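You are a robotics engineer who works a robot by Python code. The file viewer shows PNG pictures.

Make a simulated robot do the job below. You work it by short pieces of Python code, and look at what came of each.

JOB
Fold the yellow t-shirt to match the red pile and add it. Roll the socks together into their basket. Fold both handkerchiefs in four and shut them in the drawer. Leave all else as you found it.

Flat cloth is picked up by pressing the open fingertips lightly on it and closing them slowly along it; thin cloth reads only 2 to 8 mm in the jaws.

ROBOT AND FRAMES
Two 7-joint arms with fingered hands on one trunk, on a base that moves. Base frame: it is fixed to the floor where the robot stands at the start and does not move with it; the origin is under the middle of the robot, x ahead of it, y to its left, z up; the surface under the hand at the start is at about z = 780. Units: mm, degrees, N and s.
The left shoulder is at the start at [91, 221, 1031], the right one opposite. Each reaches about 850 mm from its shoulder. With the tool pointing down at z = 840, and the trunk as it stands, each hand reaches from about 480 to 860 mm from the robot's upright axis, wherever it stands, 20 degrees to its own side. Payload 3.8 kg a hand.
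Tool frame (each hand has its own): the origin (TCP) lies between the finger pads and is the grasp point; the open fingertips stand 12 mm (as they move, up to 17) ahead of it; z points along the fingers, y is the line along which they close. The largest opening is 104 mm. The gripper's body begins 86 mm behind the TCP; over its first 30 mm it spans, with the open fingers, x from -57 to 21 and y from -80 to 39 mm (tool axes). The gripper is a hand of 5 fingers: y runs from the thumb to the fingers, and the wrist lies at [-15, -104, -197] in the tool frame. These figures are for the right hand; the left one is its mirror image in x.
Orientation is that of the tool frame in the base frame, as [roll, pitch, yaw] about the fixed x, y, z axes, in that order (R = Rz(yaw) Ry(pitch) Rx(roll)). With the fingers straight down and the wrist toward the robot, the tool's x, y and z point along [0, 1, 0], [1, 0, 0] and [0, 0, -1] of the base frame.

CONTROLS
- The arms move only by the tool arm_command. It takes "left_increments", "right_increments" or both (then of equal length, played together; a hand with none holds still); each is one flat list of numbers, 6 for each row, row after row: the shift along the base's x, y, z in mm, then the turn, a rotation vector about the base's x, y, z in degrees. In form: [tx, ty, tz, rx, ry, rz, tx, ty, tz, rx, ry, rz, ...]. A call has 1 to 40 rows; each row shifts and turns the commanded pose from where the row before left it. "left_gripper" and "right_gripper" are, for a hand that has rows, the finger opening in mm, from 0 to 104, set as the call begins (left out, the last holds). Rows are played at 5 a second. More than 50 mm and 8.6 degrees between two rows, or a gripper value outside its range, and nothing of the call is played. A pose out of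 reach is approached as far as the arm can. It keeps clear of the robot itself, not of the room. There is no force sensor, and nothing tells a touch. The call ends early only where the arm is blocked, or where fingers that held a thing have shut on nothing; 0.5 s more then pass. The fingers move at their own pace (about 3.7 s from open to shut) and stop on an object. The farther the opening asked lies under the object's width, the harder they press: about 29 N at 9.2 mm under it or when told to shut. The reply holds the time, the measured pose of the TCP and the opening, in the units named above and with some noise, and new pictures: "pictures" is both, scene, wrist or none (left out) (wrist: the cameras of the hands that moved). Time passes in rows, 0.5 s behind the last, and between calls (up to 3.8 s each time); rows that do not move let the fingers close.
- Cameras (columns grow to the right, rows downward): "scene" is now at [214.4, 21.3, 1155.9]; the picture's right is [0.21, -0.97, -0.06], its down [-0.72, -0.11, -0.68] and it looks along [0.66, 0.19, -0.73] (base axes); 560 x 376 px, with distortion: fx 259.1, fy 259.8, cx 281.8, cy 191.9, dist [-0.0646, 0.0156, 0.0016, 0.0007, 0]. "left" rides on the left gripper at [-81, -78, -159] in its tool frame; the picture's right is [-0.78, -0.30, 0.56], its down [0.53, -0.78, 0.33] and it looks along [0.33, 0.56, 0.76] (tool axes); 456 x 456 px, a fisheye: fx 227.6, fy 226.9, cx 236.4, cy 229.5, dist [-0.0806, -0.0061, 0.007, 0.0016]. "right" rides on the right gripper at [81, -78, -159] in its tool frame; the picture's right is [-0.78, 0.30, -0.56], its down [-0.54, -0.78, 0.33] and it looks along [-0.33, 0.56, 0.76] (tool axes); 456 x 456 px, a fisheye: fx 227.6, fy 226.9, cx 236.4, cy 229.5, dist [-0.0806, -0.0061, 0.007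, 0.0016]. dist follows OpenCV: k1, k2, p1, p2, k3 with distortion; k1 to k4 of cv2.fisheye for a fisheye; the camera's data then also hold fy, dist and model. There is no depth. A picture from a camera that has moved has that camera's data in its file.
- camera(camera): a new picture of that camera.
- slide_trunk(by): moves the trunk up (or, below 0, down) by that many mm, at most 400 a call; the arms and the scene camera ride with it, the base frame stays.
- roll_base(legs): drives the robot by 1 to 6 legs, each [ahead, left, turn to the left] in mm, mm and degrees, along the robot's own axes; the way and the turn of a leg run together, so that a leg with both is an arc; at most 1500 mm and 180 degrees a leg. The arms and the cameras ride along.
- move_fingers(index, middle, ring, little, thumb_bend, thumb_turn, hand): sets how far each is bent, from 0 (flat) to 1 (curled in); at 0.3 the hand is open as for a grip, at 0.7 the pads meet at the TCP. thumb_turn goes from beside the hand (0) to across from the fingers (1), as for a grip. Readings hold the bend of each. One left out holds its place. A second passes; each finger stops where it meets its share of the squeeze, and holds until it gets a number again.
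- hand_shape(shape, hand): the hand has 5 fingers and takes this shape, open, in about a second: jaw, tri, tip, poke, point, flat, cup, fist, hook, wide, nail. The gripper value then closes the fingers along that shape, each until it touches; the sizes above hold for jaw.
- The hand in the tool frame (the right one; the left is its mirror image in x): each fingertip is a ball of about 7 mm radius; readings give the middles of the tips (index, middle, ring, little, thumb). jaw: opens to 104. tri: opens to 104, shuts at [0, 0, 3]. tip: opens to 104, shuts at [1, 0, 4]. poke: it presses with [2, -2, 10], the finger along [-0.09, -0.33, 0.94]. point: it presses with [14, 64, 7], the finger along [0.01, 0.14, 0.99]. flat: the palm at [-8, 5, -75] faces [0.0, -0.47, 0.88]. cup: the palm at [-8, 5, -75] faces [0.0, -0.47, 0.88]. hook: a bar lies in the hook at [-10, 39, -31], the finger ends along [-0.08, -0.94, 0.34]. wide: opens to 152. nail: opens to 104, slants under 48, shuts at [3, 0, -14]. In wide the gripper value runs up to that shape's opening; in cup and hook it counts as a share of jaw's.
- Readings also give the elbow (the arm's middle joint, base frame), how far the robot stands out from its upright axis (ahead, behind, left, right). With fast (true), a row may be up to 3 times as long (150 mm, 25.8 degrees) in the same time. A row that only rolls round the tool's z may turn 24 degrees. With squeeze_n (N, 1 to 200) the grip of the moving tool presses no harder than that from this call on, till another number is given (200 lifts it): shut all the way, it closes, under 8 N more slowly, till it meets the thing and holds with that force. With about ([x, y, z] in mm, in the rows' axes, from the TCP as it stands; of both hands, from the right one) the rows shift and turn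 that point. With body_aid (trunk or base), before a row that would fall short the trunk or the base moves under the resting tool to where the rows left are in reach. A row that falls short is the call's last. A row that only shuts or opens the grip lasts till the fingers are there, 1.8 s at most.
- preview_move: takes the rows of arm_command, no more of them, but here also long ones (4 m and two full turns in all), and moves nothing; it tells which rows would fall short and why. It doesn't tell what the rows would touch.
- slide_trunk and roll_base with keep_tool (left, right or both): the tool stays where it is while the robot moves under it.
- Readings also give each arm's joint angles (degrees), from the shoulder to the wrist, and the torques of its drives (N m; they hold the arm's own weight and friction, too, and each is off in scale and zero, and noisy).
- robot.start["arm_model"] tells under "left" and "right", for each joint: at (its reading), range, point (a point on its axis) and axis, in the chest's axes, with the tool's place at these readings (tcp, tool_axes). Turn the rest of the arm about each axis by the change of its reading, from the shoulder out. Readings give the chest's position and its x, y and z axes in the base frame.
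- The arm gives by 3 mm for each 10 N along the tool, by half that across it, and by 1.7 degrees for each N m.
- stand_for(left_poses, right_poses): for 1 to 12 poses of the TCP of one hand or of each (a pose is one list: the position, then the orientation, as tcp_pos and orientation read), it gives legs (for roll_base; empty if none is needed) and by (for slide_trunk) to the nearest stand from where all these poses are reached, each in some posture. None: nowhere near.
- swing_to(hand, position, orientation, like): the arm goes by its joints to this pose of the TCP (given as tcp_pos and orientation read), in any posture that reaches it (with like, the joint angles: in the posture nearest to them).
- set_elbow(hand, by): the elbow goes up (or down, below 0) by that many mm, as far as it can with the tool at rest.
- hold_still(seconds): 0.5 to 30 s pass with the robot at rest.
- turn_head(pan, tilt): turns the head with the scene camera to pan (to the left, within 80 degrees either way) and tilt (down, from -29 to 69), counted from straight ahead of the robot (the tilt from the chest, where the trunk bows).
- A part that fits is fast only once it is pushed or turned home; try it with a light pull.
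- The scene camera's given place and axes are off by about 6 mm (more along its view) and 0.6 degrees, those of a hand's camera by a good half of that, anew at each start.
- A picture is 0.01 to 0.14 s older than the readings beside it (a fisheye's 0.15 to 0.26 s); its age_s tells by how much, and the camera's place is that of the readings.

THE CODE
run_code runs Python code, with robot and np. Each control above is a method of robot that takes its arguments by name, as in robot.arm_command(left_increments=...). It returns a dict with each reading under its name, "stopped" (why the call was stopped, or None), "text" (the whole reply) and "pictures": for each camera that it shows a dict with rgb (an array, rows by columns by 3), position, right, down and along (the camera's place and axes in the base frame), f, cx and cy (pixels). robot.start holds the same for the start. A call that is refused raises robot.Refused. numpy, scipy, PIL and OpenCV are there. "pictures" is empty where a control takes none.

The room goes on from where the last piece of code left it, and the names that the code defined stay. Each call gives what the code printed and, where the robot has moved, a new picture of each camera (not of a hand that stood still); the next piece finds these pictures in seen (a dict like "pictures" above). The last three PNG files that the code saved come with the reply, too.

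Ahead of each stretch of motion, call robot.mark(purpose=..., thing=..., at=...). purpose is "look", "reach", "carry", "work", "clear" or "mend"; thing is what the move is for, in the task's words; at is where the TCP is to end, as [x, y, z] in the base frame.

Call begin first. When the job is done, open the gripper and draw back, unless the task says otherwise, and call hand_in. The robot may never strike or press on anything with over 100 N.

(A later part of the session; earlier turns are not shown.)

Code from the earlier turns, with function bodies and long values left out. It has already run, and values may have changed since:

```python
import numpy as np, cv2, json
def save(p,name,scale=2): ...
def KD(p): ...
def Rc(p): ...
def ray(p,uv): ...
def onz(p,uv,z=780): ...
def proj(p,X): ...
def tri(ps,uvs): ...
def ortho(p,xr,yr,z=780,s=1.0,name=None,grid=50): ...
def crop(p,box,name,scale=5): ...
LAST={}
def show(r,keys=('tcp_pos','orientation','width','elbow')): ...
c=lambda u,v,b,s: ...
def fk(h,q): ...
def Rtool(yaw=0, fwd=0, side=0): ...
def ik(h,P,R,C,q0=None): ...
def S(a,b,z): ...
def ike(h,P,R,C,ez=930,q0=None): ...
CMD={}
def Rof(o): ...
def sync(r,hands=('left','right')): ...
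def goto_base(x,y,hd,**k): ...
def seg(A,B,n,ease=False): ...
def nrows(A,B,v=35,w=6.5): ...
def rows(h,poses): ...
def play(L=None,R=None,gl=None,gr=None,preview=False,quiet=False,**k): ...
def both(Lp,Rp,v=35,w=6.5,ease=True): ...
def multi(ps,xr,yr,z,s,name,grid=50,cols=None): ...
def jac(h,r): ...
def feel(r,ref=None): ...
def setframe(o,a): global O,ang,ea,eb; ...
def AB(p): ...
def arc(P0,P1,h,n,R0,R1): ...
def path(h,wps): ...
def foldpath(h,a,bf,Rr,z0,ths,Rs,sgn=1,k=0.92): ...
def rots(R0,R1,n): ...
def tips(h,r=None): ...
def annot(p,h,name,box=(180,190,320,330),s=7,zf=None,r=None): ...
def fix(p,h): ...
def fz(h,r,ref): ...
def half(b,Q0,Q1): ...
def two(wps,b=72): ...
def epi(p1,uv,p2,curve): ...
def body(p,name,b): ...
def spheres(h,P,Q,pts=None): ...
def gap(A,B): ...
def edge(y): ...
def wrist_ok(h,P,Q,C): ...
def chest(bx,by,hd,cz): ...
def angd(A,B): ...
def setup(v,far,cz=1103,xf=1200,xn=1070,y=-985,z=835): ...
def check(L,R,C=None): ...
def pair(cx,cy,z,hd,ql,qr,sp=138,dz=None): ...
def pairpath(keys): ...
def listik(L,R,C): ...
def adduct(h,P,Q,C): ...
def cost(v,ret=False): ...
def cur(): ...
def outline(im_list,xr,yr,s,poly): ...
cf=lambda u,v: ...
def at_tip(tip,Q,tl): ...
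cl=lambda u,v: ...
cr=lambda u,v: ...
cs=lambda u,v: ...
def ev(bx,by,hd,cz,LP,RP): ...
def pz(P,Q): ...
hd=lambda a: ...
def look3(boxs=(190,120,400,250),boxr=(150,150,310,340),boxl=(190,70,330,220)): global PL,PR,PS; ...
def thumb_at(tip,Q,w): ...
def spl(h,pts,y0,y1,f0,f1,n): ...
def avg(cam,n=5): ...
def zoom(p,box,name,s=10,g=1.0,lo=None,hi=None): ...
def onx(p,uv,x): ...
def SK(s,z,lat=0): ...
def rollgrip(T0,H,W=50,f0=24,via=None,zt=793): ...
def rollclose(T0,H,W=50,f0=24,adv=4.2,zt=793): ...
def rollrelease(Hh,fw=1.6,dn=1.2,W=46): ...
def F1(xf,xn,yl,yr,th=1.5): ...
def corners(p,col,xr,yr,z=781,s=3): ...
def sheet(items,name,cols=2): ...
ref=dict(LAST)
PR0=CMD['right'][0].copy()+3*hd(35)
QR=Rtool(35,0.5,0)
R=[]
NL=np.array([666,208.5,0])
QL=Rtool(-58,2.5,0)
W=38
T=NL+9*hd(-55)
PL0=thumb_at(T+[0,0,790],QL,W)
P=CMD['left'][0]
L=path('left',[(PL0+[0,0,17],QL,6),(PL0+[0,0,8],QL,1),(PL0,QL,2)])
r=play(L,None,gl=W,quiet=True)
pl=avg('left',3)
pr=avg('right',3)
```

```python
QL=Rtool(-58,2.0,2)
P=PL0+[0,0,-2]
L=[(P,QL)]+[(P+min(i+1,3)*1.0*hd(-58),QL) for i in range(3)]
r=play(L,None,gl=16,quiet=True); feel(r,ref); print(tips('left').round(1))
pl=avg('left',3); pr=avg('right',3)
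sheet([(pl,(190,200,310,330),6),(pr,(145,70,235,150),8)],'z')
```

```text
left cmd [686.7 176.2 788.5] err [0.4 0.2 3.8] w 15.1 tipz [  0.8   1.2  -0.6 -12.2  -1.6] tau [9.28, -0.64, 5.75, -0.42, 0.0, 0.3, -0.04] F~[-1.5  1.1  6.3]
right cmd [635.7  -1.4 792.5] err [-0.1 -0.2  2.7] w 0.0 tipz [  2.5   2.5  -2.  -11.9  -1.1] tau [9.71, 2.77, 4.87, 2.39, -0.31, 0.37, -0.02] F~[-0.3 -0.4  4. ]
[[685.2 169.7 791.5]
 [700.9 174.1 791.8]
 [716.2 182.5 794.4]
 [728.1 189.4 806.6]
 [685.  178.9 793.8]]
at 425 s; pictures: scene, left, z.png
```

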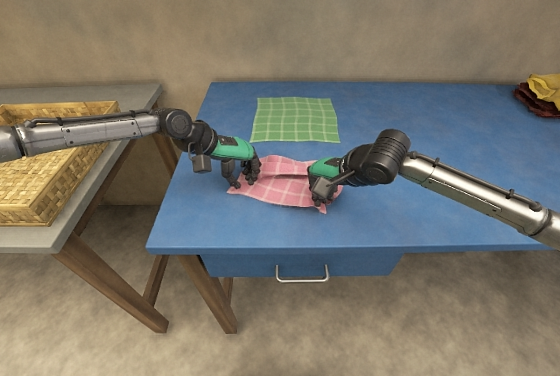

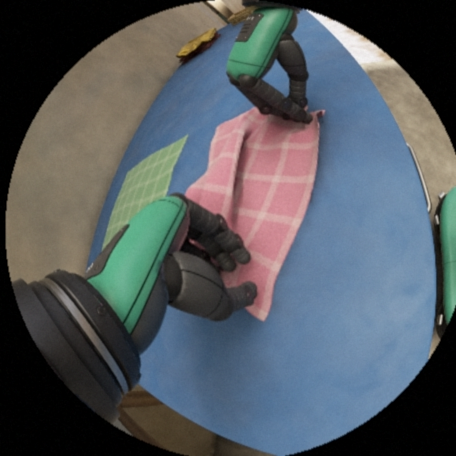

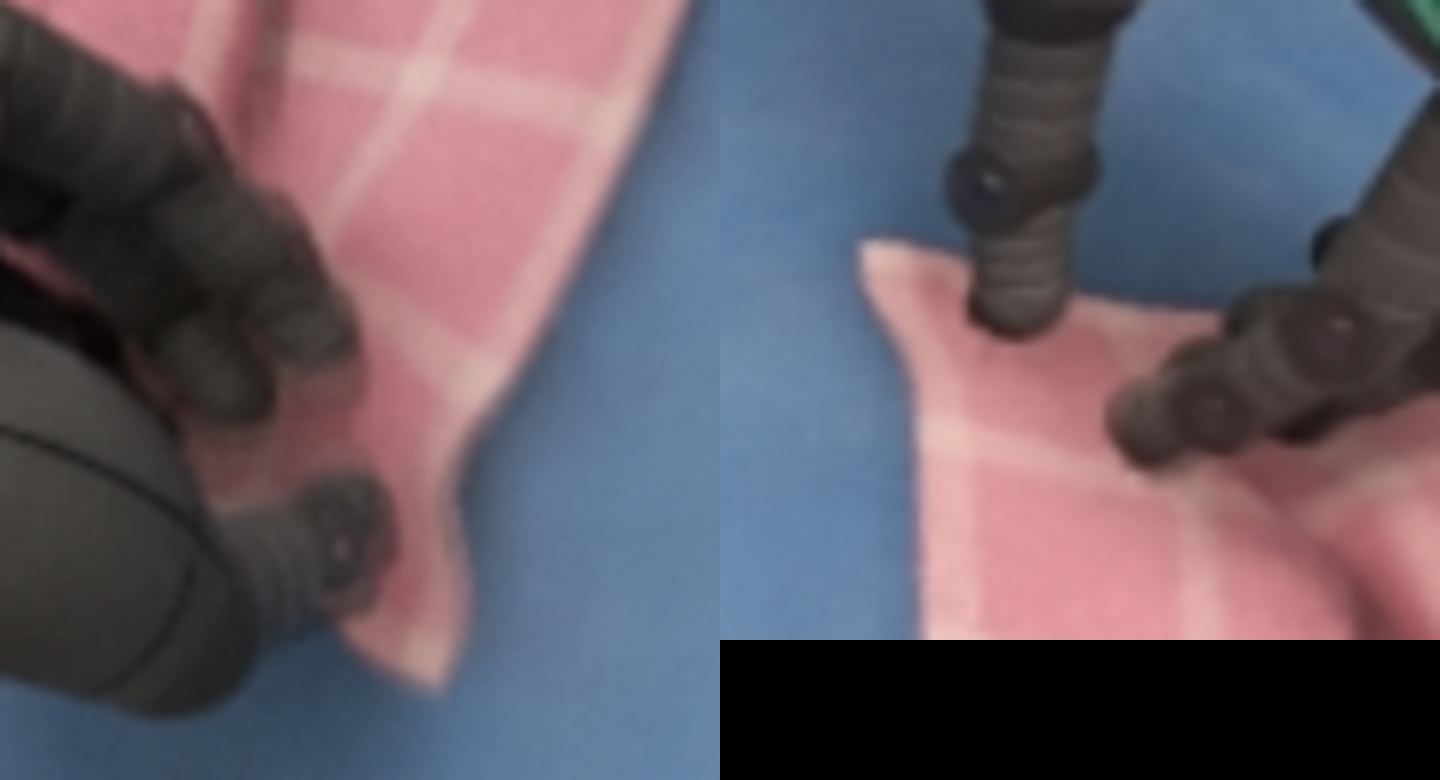

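```python
print(r['text'])
q=robot.camera(camera='left'); print(q['text']); print(q.keys())
pl=avg('left',3); pr=avg('right',3)
sheet([(pl,(190,200,310,330),6),(pr,(160,200,280,330),6),(pr,(145,70,235,150),8),(pl,(240,70,330,150),8)],'z')
```

```text
time: 422.4
left_tcp_pos: [687.1, 176.4, 792.3]
left_orientation: [178.0, -2.3, 31.9]
left_width: 15.1
left_shape: jaw
left_bend: [0.72, 0.7, 0.69, 0.69, 0.65, 1.0]
left_fingertips: [[-5.2, 4.7, 0.8], [10.5, 9.2, 1.2], [28.0, 10.2, -0.6], [42.2, 11.0, -12.2], [-0.4, -3.2, -1.6]]
left_joint angles: [102.0, 40.7, -108.9, 84.4, 108.5, -34.4, -28.4]
left_joint torques: [9.28, -0.64, 5.75, -0.42, 0.0, 0.3, -0.04]
left_elbow: [380.1, 456.1, 1088.8]
right_tcp_pos: [635.6, -1.6, 795.2]
right_orientation: [179.5, 0.2, 125.0]
right_width: 0.0
right_shape: jaw
right_bend: [0.72, 0.72, 0.73, 0.72, 0.73, 1.0]
right_fingertips: [[5.3, -1.9, 2.5], [-12.0, -1.1, 2.5], [-26.9, -4.6, -2.0], [-44.1, 2.0, -11.9], [-2.3, 4.3, -1.1]]
right_joint angles: [68.5, 45.1, -68.7, 107.5, 50.2, -60.0, 28.8]
right_joint torques: [9.71, 2.77, 4.87, 2.39, -0.31, 0.37, -0.02]
right_elbow: [368.9, -343.9, 981.9]
left joints allow a turn about the tool's z of: [70.0, -10.0]
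trunk travel left (down, up): [-179.0, 278.0]
robot x, y, heading: [90.9, 52.0, 2.4]
stands out: [660.0, 350.0, 470.0, 480.0]
chest position: [117.2, 54.3, 1104.1]
chest axes: [[0.9791, 0.0412, -0.1992], [-0.042, 0.9991, 0.0003], [0.199, 0.0081, 0.98]]
head pan, tilt: [0.1, 36.1]
taken
dict_keys(['stopped', 'text', 'taken', 'pictures'])
at 430 s; pictures: z.png
```

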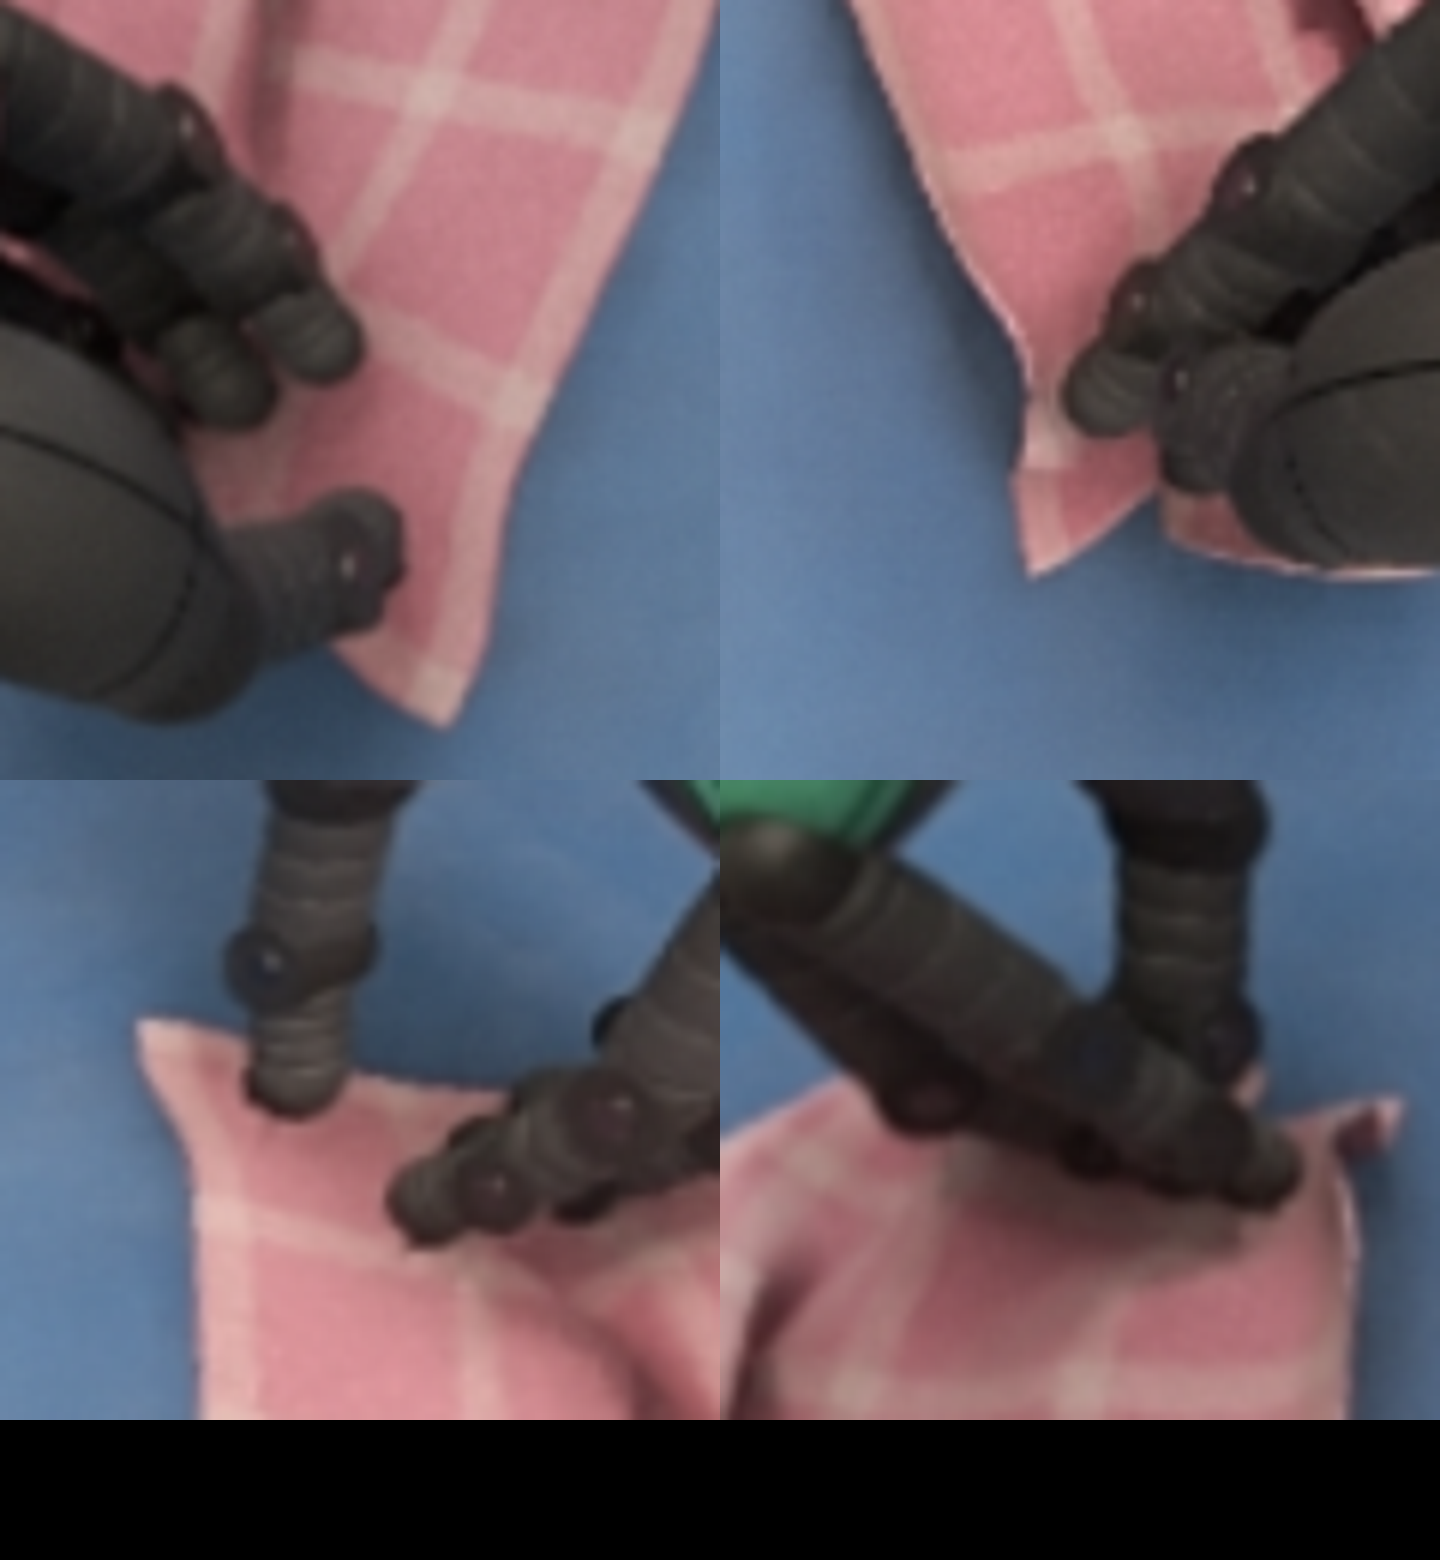

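```python
for i in range(2):
    r=robot.hold_still(seconds=0.5); LAST.update({k:v for k,v in r.items() if k not in('pictures','text')})
    print(r['left_width'],r['left_bend'],r['left_fingertips']); print(r['right_width'],r['right_bend'],r['right_fingertips']); feel(r,ref)
```

```text
18.0 [0.64, 0.64, 0.64, 0.64, 0.63, 1.0] [[-6.2, 15.3, 4.0], [11.3, 15.0, 3.8], [28.2, 16.0, 0.0], [42.4, 17.8, -12.0], [0.7, -15.5, 3.1]]
0.0 [0.72, 0.72, 0.73, 0.72, 0.7, 1.0] [[5.4, -1.3, 3.4], [-13.2, -1.3, 2.4], [-26.9, -4.6, -2.0], [-44.1, 2.0, -11.9], [-2.1, 7.4, -1.7]]
left cmd [686.7 176.2 788.5] err [ 1.2 -1.1  7. ] w 18.0 tipz [  4.    3.8   0.  -12.    3.1] tau [6.98, -0.02, 2.66, -0.47, -0.13, -0.55, -0.06] F~[ 0.3 -0.6 10.3]
right cmd [635.7  -1.4 792.5] err [-0.4 -0.1  3.2] w 0.0 tipz [  3.4   2.4  -2.  -11.9  -1.7] tau [9.29, 2.37, 4.62, 2.52, -0.12, 0.27, -0.05] F~[ 0.5 -0.6  4.3]
16.8 [0.64, 0.64, 0.64, 0.64, 0.64, 1.0] [[-6.2, 15.3, 4.0], [11.3, 15.0, 3.8], [28.2, 16.0, 0.0], [42.4, 17.8, -12.0], [-0.2, -15.0, 3.2]]
0.0 [0.72, 0.72, 0.73, 0.72, 0.7, 1.0] [[5.4, -1.3, 3.4], [-13.2, -1.3, 2.4], [-26.9, -4.6, -2.0], [-44.1, 2.0, -11.9], [-2.1, 7.4, -1.7]]
left cmd [686.7 176.2 788.5] err [ 1.1 -1.   7.3] w 16.8 tipz [  4.    3.8   0.  -12.    3.2] tau [7.24, 0.31, 2.34, -0.4, -0.13, -0.62, -0.04] F~[ 0.8 -1.3  9.8]
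right cmd [635.7  -1.4 792.5] err [-0.4 -0.1  3.2] w 0.0 tipz [  3.4   2.4  -2.  -11.9  -1.7] tau [9.4, 2.43, 4.59, 2.69, -0.11, 0.24, -0.06] F~[ 0.9 -0.4  4. ]
at 434 s; pictures: scene
```

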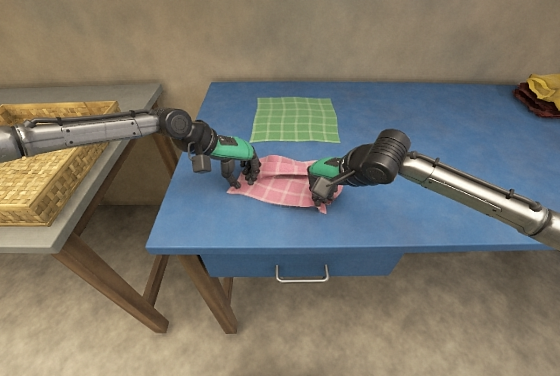

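```python
ps=avg('scene',3); pl=avg('left',3); pr=avg('right',3)
multi([ps,pl,pr],(580,820),(-70,250),781,2.0,'m',cols=2)
print(tri([pl,pr],[(190+447/6,200+728/6),(145+138/8,70+(1020-780)/8)]))
```

```text
(array([667.00573197, 214.38413402, 777.70770386]), [0.2, 0.2])
at 439 s; pictures: m.png
```

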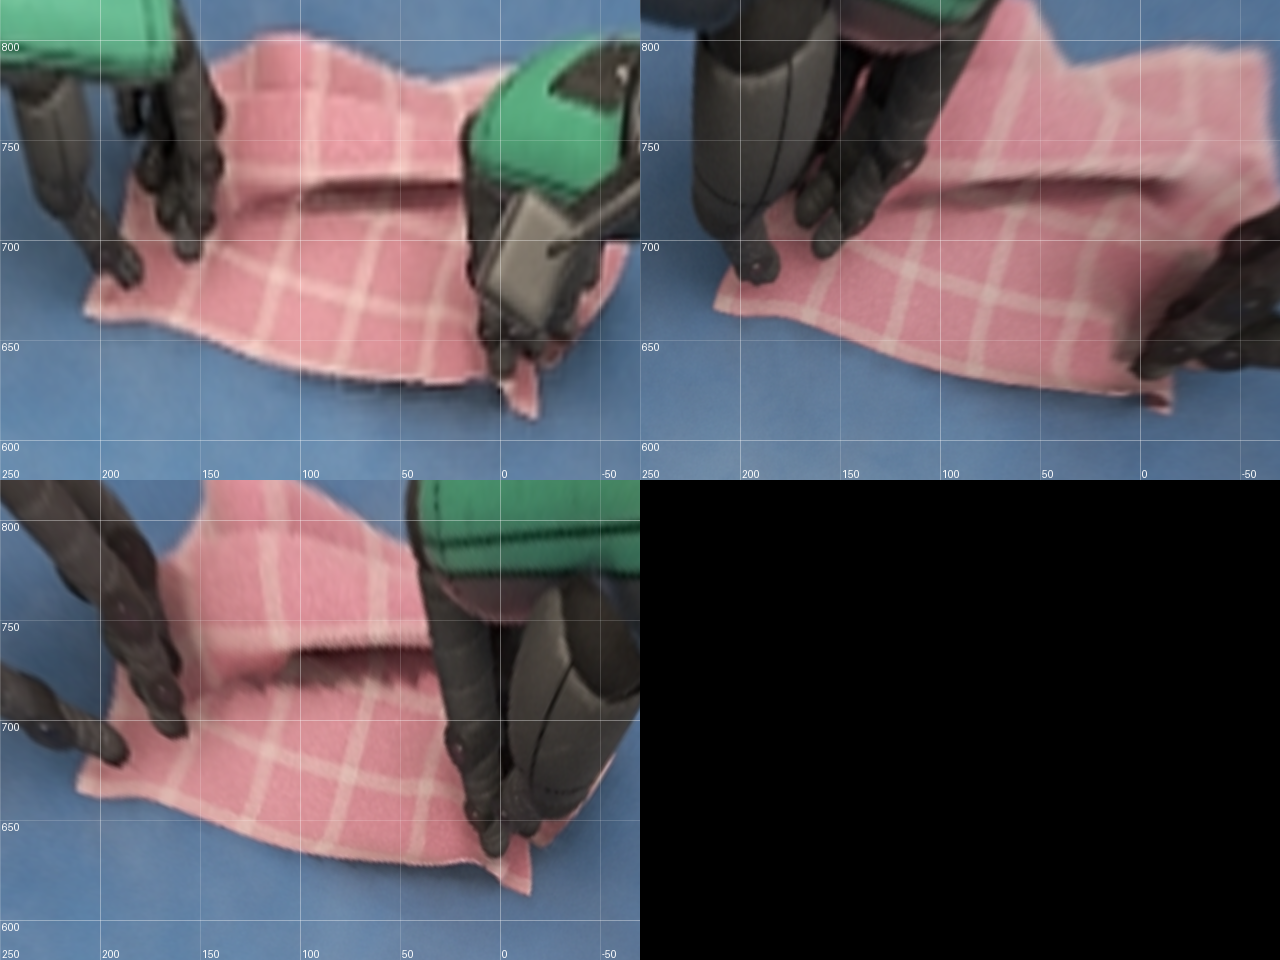

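```python
NL=np.array([666.5,212.5,0]); a=-18
W=36; QL=Rtool(-24,2,0)
T=NL+5*hd(a)+16*hd(a-90)+[2,0,0]
PL0=thumb_at(T+[0,0,790],QL,W); PL0[2]=792; print(T,PL0)
robot.mark(purpose='mend',thing='pink handkerchief',at=PL0.round().tolist())
P=CMD['left'][0]
L=path('left',[(P+[0,0,18],CMD['left'][1],1),(PL0+[0,0,19],QL,5)])
check(L,None)
r=play(L,None,gl=W,quiet=True); print(tips('left').round(1))
pl=avg('left',3); pr=avg('right',3)
annot(pl,'left','al',zf=781)
multi([pl,pr],(630,760),(100,240),781,4.0,'m',cols=2,grid=20)
```

```text
[668.31101067 195.73801077   0.        ] [691.49658208 185.41512929 792.        ]
gaps [100, 106, 102, 92, 83, 76] min elbow z [1095  981] ik err 0
[[712.1 170.7 808.9]
 [717.8 185.2 808.8]
 [725.3 201.3 813.1]
 [732.6 213.9 825.1]
 [667.3 195.8 807.4]]
at 445 s; pictures: scene, left, al.png, m.png
```

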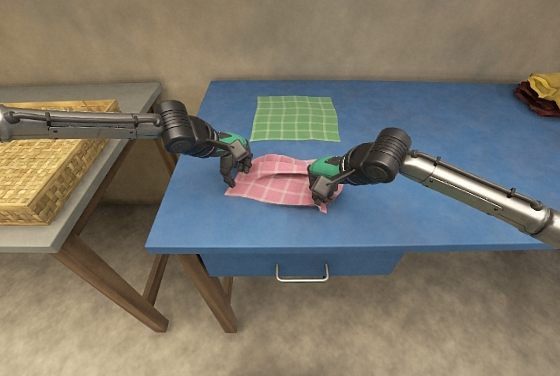

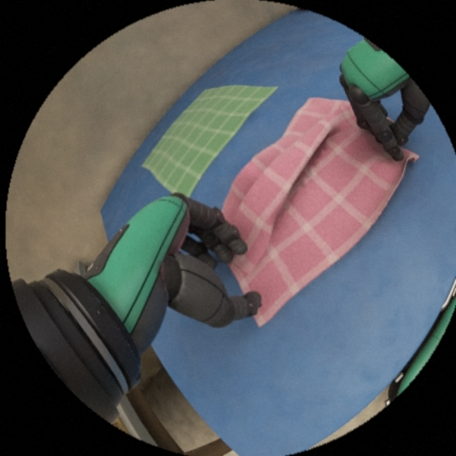

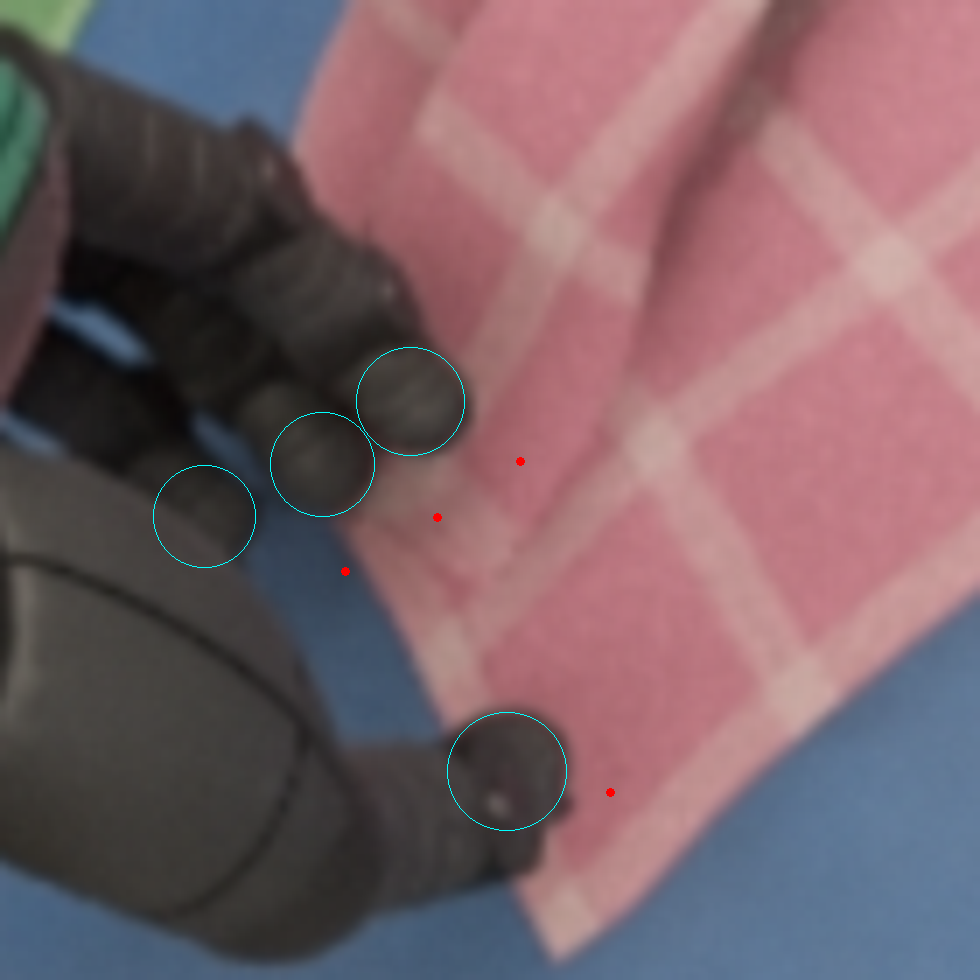

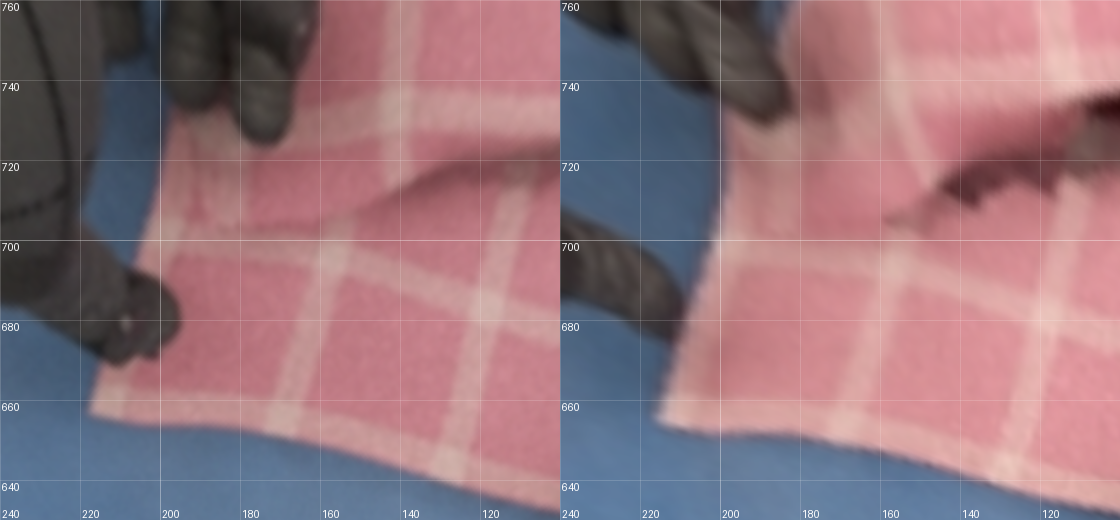

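```python
W=36; QL=Rtool(-12,2.5,0)
T=np.array([659,196,0.])
PL0=thumb_at(T+[0,0,790],QL,W); PL0[2]=792.5; print(T,PL0)
L=path('left',[(PL0+[0,0,11],QL,2),(PL0,QL,2)])
check(L,None); ref2=dict(LAST)
r=play(L,None,quiet=True); feel(r,ref2); print(tips('left').round(1))
pl=avg('left',2); pr=avg('right',2)
sheet([(pl,(190,200,310,330),6),(pr,(140,70,230,150),8)],'z')
```

```text
[659. 196.   0.] [683.79102524 190.73050492 792.5       ]
gaps [68, 61, 61, 61] min elbow z [1120  980] ik err 0
left cmd [683.8 190.7 792.5] err [-0.9  0.6  4.7] w 35.4 tipz [  3.9   4.   -0.2 -12.1   3.4] tau [8.52, -1.23, 5.3, -0.66, -0.14, 0.09, -0.11] F~[-0.9  0.5  6.8]
right cmd [635.7  -1.4 792.5] err [-0.3  0.1  3.2] w 0.0 tipz [  3.4   2.8  -2.  -11.9  -1.7] tau [8.91, 1.86, 4.72, 2.47, -0.18, 0.34, -0.11] F~[ 0.  -0.6  0.5]
[[706.7 181.  794.5]
 [709.2 196.3 794.3]
 [713.2 213.6 798.5]
 [717.6 227.5 810.5]
 [658.5 197.5 792.7]]
at 450 s; pictures: scene, left, z.png
```

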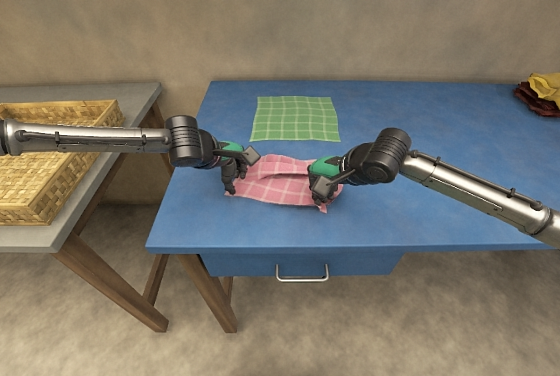

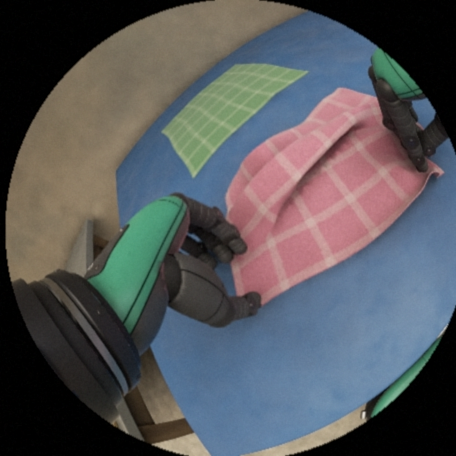

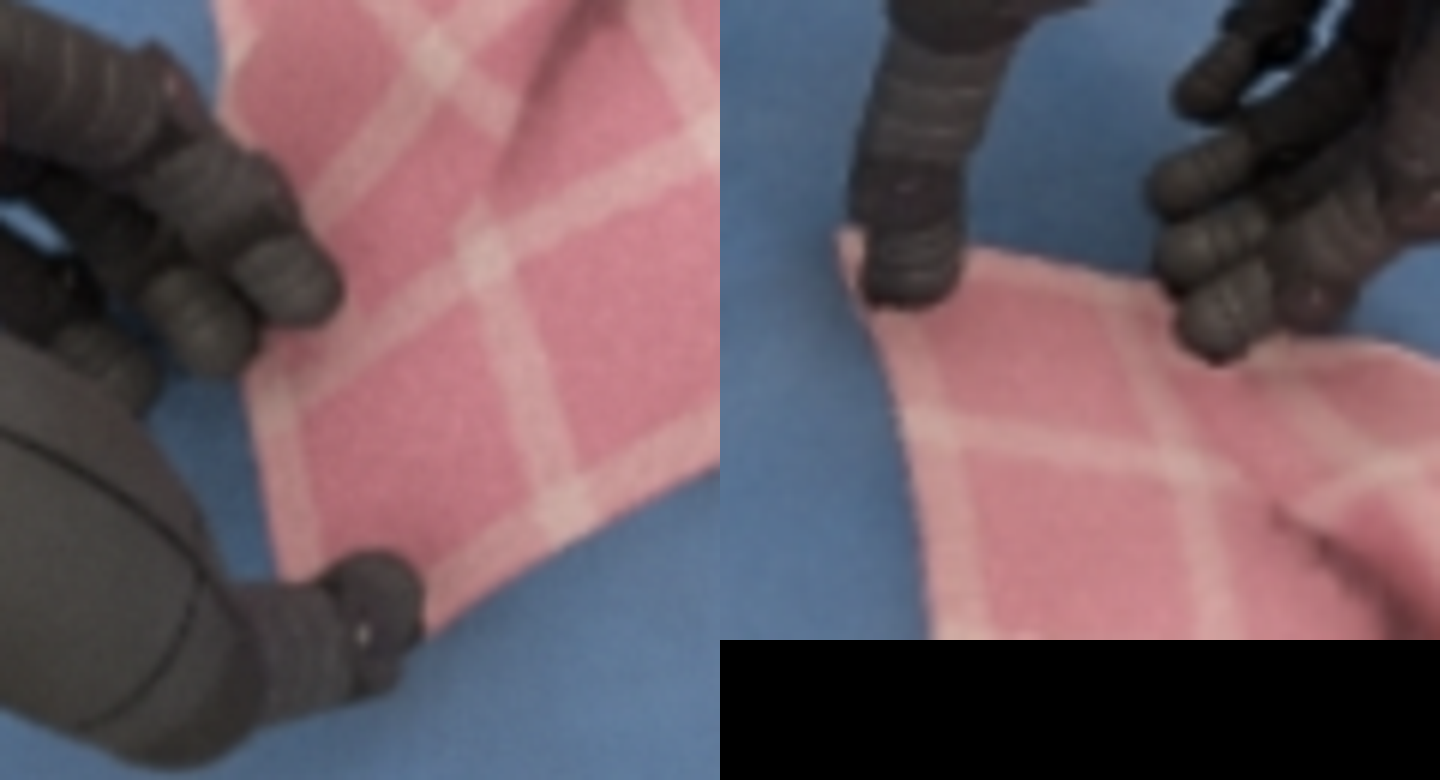

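```python
L=[]
for i in range(8):
    s=min(i+1,6.4)/6.4*14
    L.append((PL0+s*hd(-12)+[0,0,0.0],Rtool(-12,2.5-0.15*min(i+1,6),0)))
r=play(L,None,gl=0,quiet=True); feel(r,ref2); print(r['left_fingertips'],r['right_fingertips'])
pl=avg('left',2); pr=avg('right',2)
sheet([(pl,(190,200,310,330),6),(pr,(140,70,230,150),8)],'z')
```

```text
left cmd [697.5 187.8 792.5] err [-0.5 -0.5  4.1] w 0.0 tipz [  2.8   4.2  -0.2 -12.1   3.1] tau [9.35, -1.18, 4.86, -0.88, -0.14, -0.01, -0.01] F~[-0.5 -0.2  5.8]
right cmd [635.7  -1.4 792.5] err [-0.1  0.1  3.1] w 0.0 tipz [  3.4   2.8  -2.  -11.9  -1.7] tau [9.61, 2.35, 4.52, 2.72, -0.1, 0.1, -0.05] F~[ 1.7  0.9 -1.2]
[[-6.0, -1.2, 2.8], [10.8, 1.3, 4.2], [28.4, -0.2, -0.2], [42.3, 2.2, -12.1], [1.1, -4.8, 3.1]] [[5.4, -1.3, 3.4], [-11.2, -0.6, 2.8], [-26.9, -4.6, -2.0], [-44.1, 2.0, -11.9], [-2.1, 7.4, -1.7]]
at 456 s; pictures: scene, left, z.png
```

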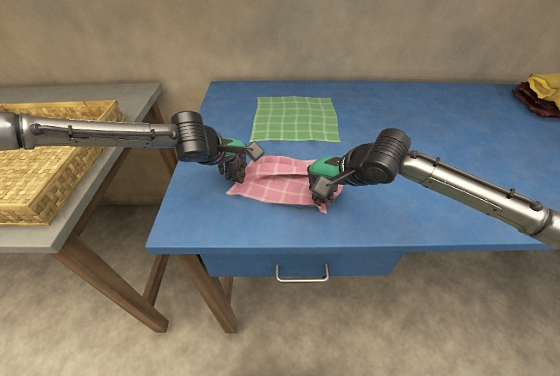

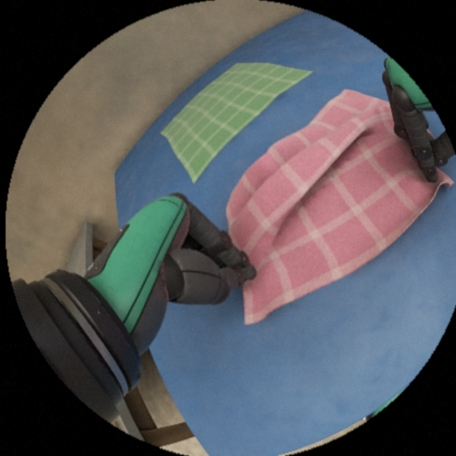

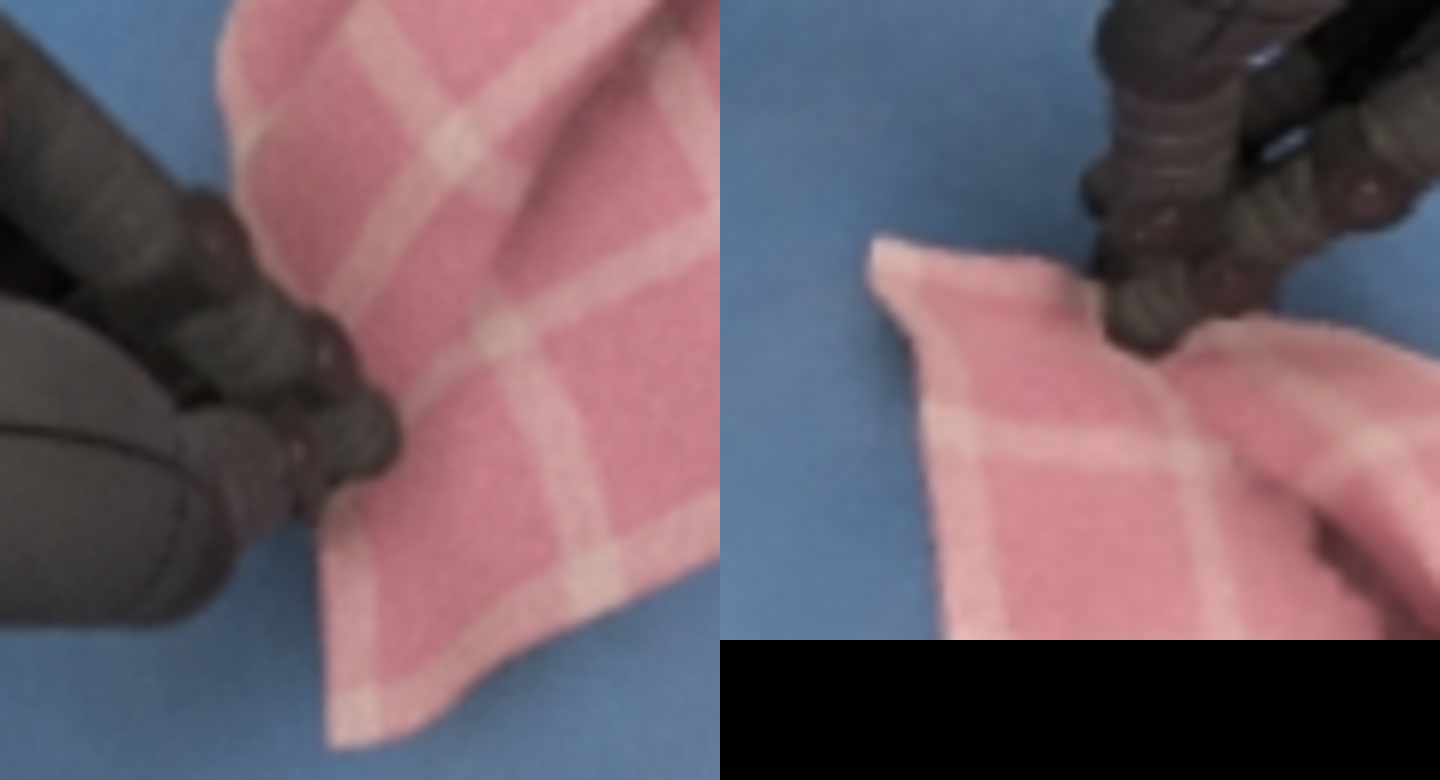

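```python
ps=avg('scene',4); pl=avg('left',4); pr=avg('right',4)
sheet([(pl,(215,75,456,335),4),(pr,(140,80,340,320),4)],'z')
sheet([(ps,(210,140,360,225),8)],'z2',cols=1)
```

```text
at 463 s; pictures: z.png, z2.png
```

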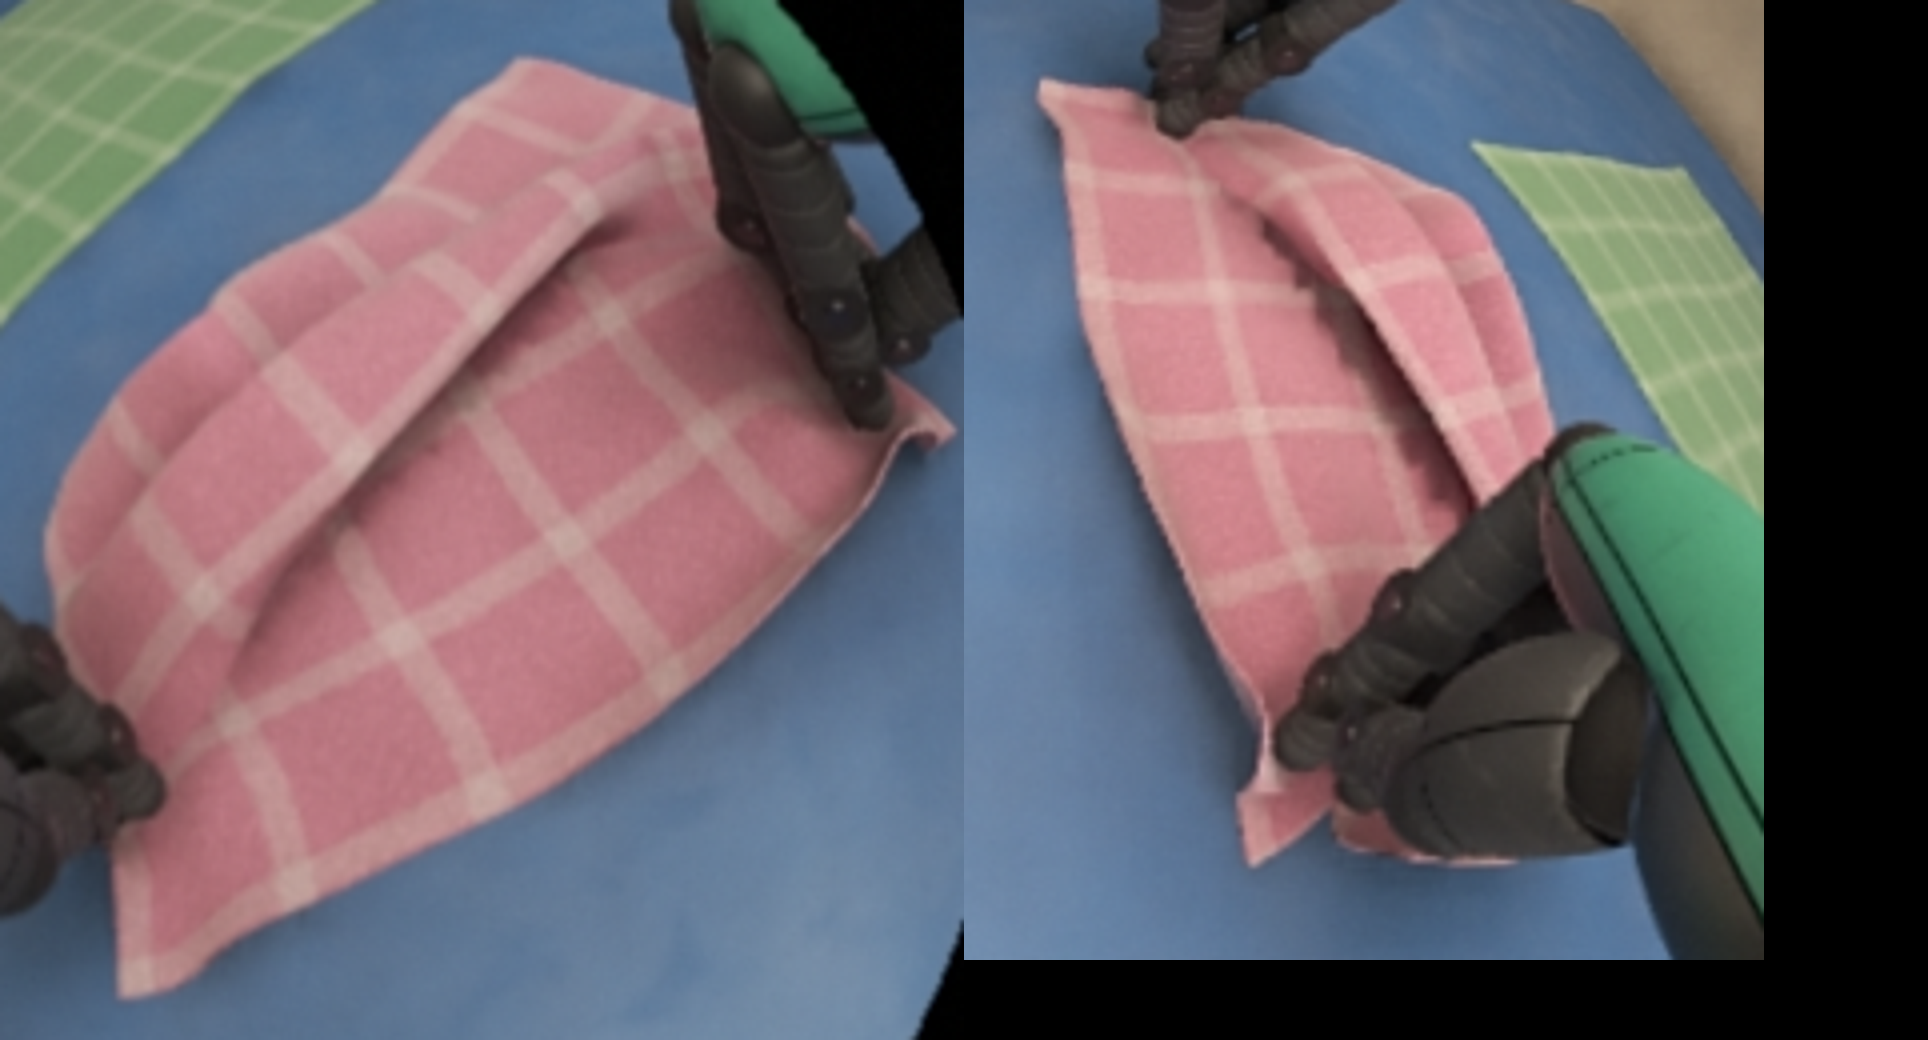

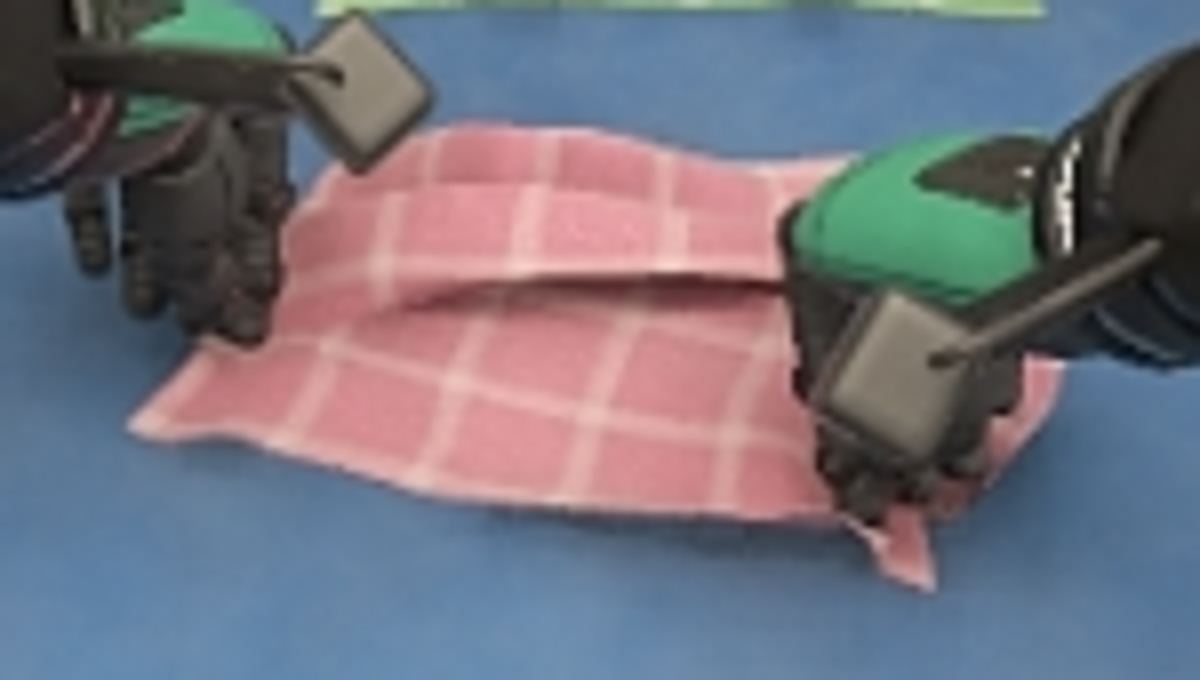

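```python
def cl(u,v): return (215+u/4-.5,75+v/4-.5)
def cr(u,v): return (140+(u-964)/4-.5,80+v/4-.5)
def cs(u,v): return (210+u/8-.5,140+v/8-.5)
pts={'A':([pl,pr,ps],[cl(205,597),cr(1297,177),cs(380,272)]),'B':([pl,pr,ps],[cl(352,450),cr(1360,275),cs(523,268)]),'C':([pl,pr,ps],[cl(485,305),cr(1450,412),cs(675,262)]),
'A2':([pl,pr,ps],[cl(140,510),cr(1368,168),cs(390,198)]),'B2':([pl,pr,ps],[cl(275,365),cr(1440,265),cs(535,188)]),'C2':([pl,pr,ps],[cl(425,255),cr(1495,398),cs(678,212)]),
'A3':([pl,ps],[cl(118,408),cs(432,140)]),'B3':([pl,pr,ps],[cl(225,297),cr(1500,262),cs(552,130)]),'C3':([pl,pr,ps],[cl(330,238),cr(1537,388),cs(665,150)]),
'a45':([pl,pr,ps],[cl(232,722),cr(1193,187),cs(328,347)]),'b45':([pl,pr,ps],[cl(397,635),cr(1220,295),cs(455,380)]),'c45':([pl,pr,ps],[cl(565,543),cr(1252,420),cs(590,415)]),'d45':([pl,pr,ps],[cl(708,437),cr(1308,560),cs(732,435)]),
'c88':([pl,pr],[cl(470,400),cr(1385,415)]),'d88':([pl,ps],[cl(607,320),cs(765,345)])}
for k,(a,b) in pts.items():
    X,e=tri(a,b); print(k,X.round(1),e)
for k,uv in dict(D=(590,212),E=(660,140),e88=(720,262),FR=(520,62),Efar=(465,105),E218=(590,145)).items():
    print(k,[onz(pl,cl(*uv),z)[0].round() for z in(781,795,805)])
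```

```text
A [708.8 141.6 802.8] [2.4, 1.9, 4.1]
B [704.1 100.  809.2] [2.6, 2.1, 4.1]
C [708.8  55.8 808.1] [1.5, 2.5, 3.6]
A2 [732.2 139.8 810.3] [2.1, 1.3, 3.2]
B2 [729.7  97.4 816.2] [2.0, 1.4, 3.1]
C2 [726.1  55.1 812. ] [2.0, 2.4, 3.4]
A3 [770.2 129.7 801.1] [2.8, 2.8]
B3 [748.5  93.1 822.9] [2.0, 1.2, 3.0]
C3 [765.2  58.2 800.9] [0.8, 1.3, 2.0]
a45 [694.8 157.4 781.4] [2.3, 1.6, 2.6]
b45 [685.7 118.5 778. ] [1.4, 1.4, 2.2]
c45 [672.8  78.4 778.9] [1.0, 1.8, 2.6]
d45 [662.4  37.8 783.9] [0.7, 2.4, 2.9]
c88 [712.   69.1 785.5] [0.2, 0.2]
d88 [705.4  24.4 775.9] [0.2, 0.2]
D [array([728.,  -2., 781.]), array([718.,   9., 795.]), array([710.,  16., 805.])]
E [array([728., -43., 781.]), array([718., -29., 795.]), array([710., -19., 805.])]
e88 [array([689., -10., 781.]), array([682.,   1., 795.]), array([676.,   9., 805.])]
FR [array([791., -53., 781.]), array([775., -38., 795.]), array([764., -28., 805.])]
Efar [array([793., -21., 781.]), array([777.,  -9., 795.]), array([765.,  -1., 805.])]
E218 [array([745., -27., 781.]), array([733., -14., 795.]), array([724.,  -5., 805.])]
at 463 s; pictures: none, as the robot has not moved
```

```python
P=CMD['left'][0]; QL=Rtool(-22,1,0)
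A=np.array([676,180,792.5]); B=np.array([566,203,792.5])
PR=CMD['right'][0]; QR=CMD['right'][1]; BR=np.array([553,4,793.5])
print(np.linalg.norm((A-PR)[:2]),np.linalg.norm((B-BR)[:2]))
BR=np.array([556,17,793.5]); print(np.linalg.norm((B-BR)[:2]))
robot.mark(purpose='mend',thing='pink handkerchief',at=B.round().tolist())
L=path('left',[(P+[-3,0,18],CMD['left'][1],1),(A+[0,0,17],QL,2),(A,QL,2),(A,QL,1)])
n0=len(L)
L+=seg((A,QL),(B,QL),4,True); R=[(PR,QR)]*n0+seg((PR,QR),(BR,QR),4,True)
check(L,R); play(L,R,preview=True)
```

```text
185.8507324469647 199.42417105255822
186.26862323000083
gaps [66, 63, 62, 61, 61, 61, 59, 58, 58, 57] min elbow z [1119  974] ik err 0
every row is in reach
left fingertips at the last pose, as now bent (base frame): [[562.0, 199.0, 791.0], [571.0, 213.0, 790.0], [576.0, 229.0, 793.0], [583.0, 242.0, 805.0], [567.0, 205.0, 792.0]]
right fingertips at the last pose, as now bent (base frame): [[552.0, 22.0, 791.0], [562.0, 7.0, 791.0], [567.0, -8.0, 796.0], [582.0, -17.0, 806.0], [563.0, 20.0, 795.0]]
at 465 s; pictures: scene
```

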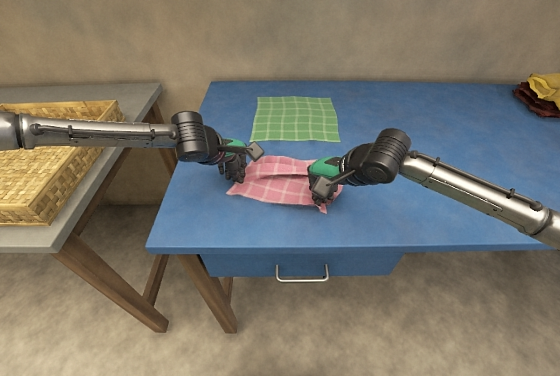

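```python
r=play(L[:n0-1],None,quiet=True); feel(r,ref2)
pl=avg('left',2); pr=avg('right',2)
sheet([(pl,(190,200,310,330),6),(pr,(140,70,230,150),8)],'z')
```

```text
left cmd [676.  180.  792.5] err [ 0.2 -0.5  3.3] w 0.0 tipz [  2.1   2.6   1.2 -12.1   0.4] tau [9.17, -0.76, 5.42, -1.05, -0.12, -0.06, -0.02] F~[-0.1 -0.3  5.4]
right cmd [635.7  -1.4 792.5] err [-0.1  0.1  3. ] w 0.0 tipz [  3.4   2.8  -2.  -11.9  -1.7] tau [9.11, 2.18, 4.63, 2.23, -0.15, 0.18, -0.07] F~[0.5 0.2 0.1]
at 470 s; pictures: scene, left, z.png
```

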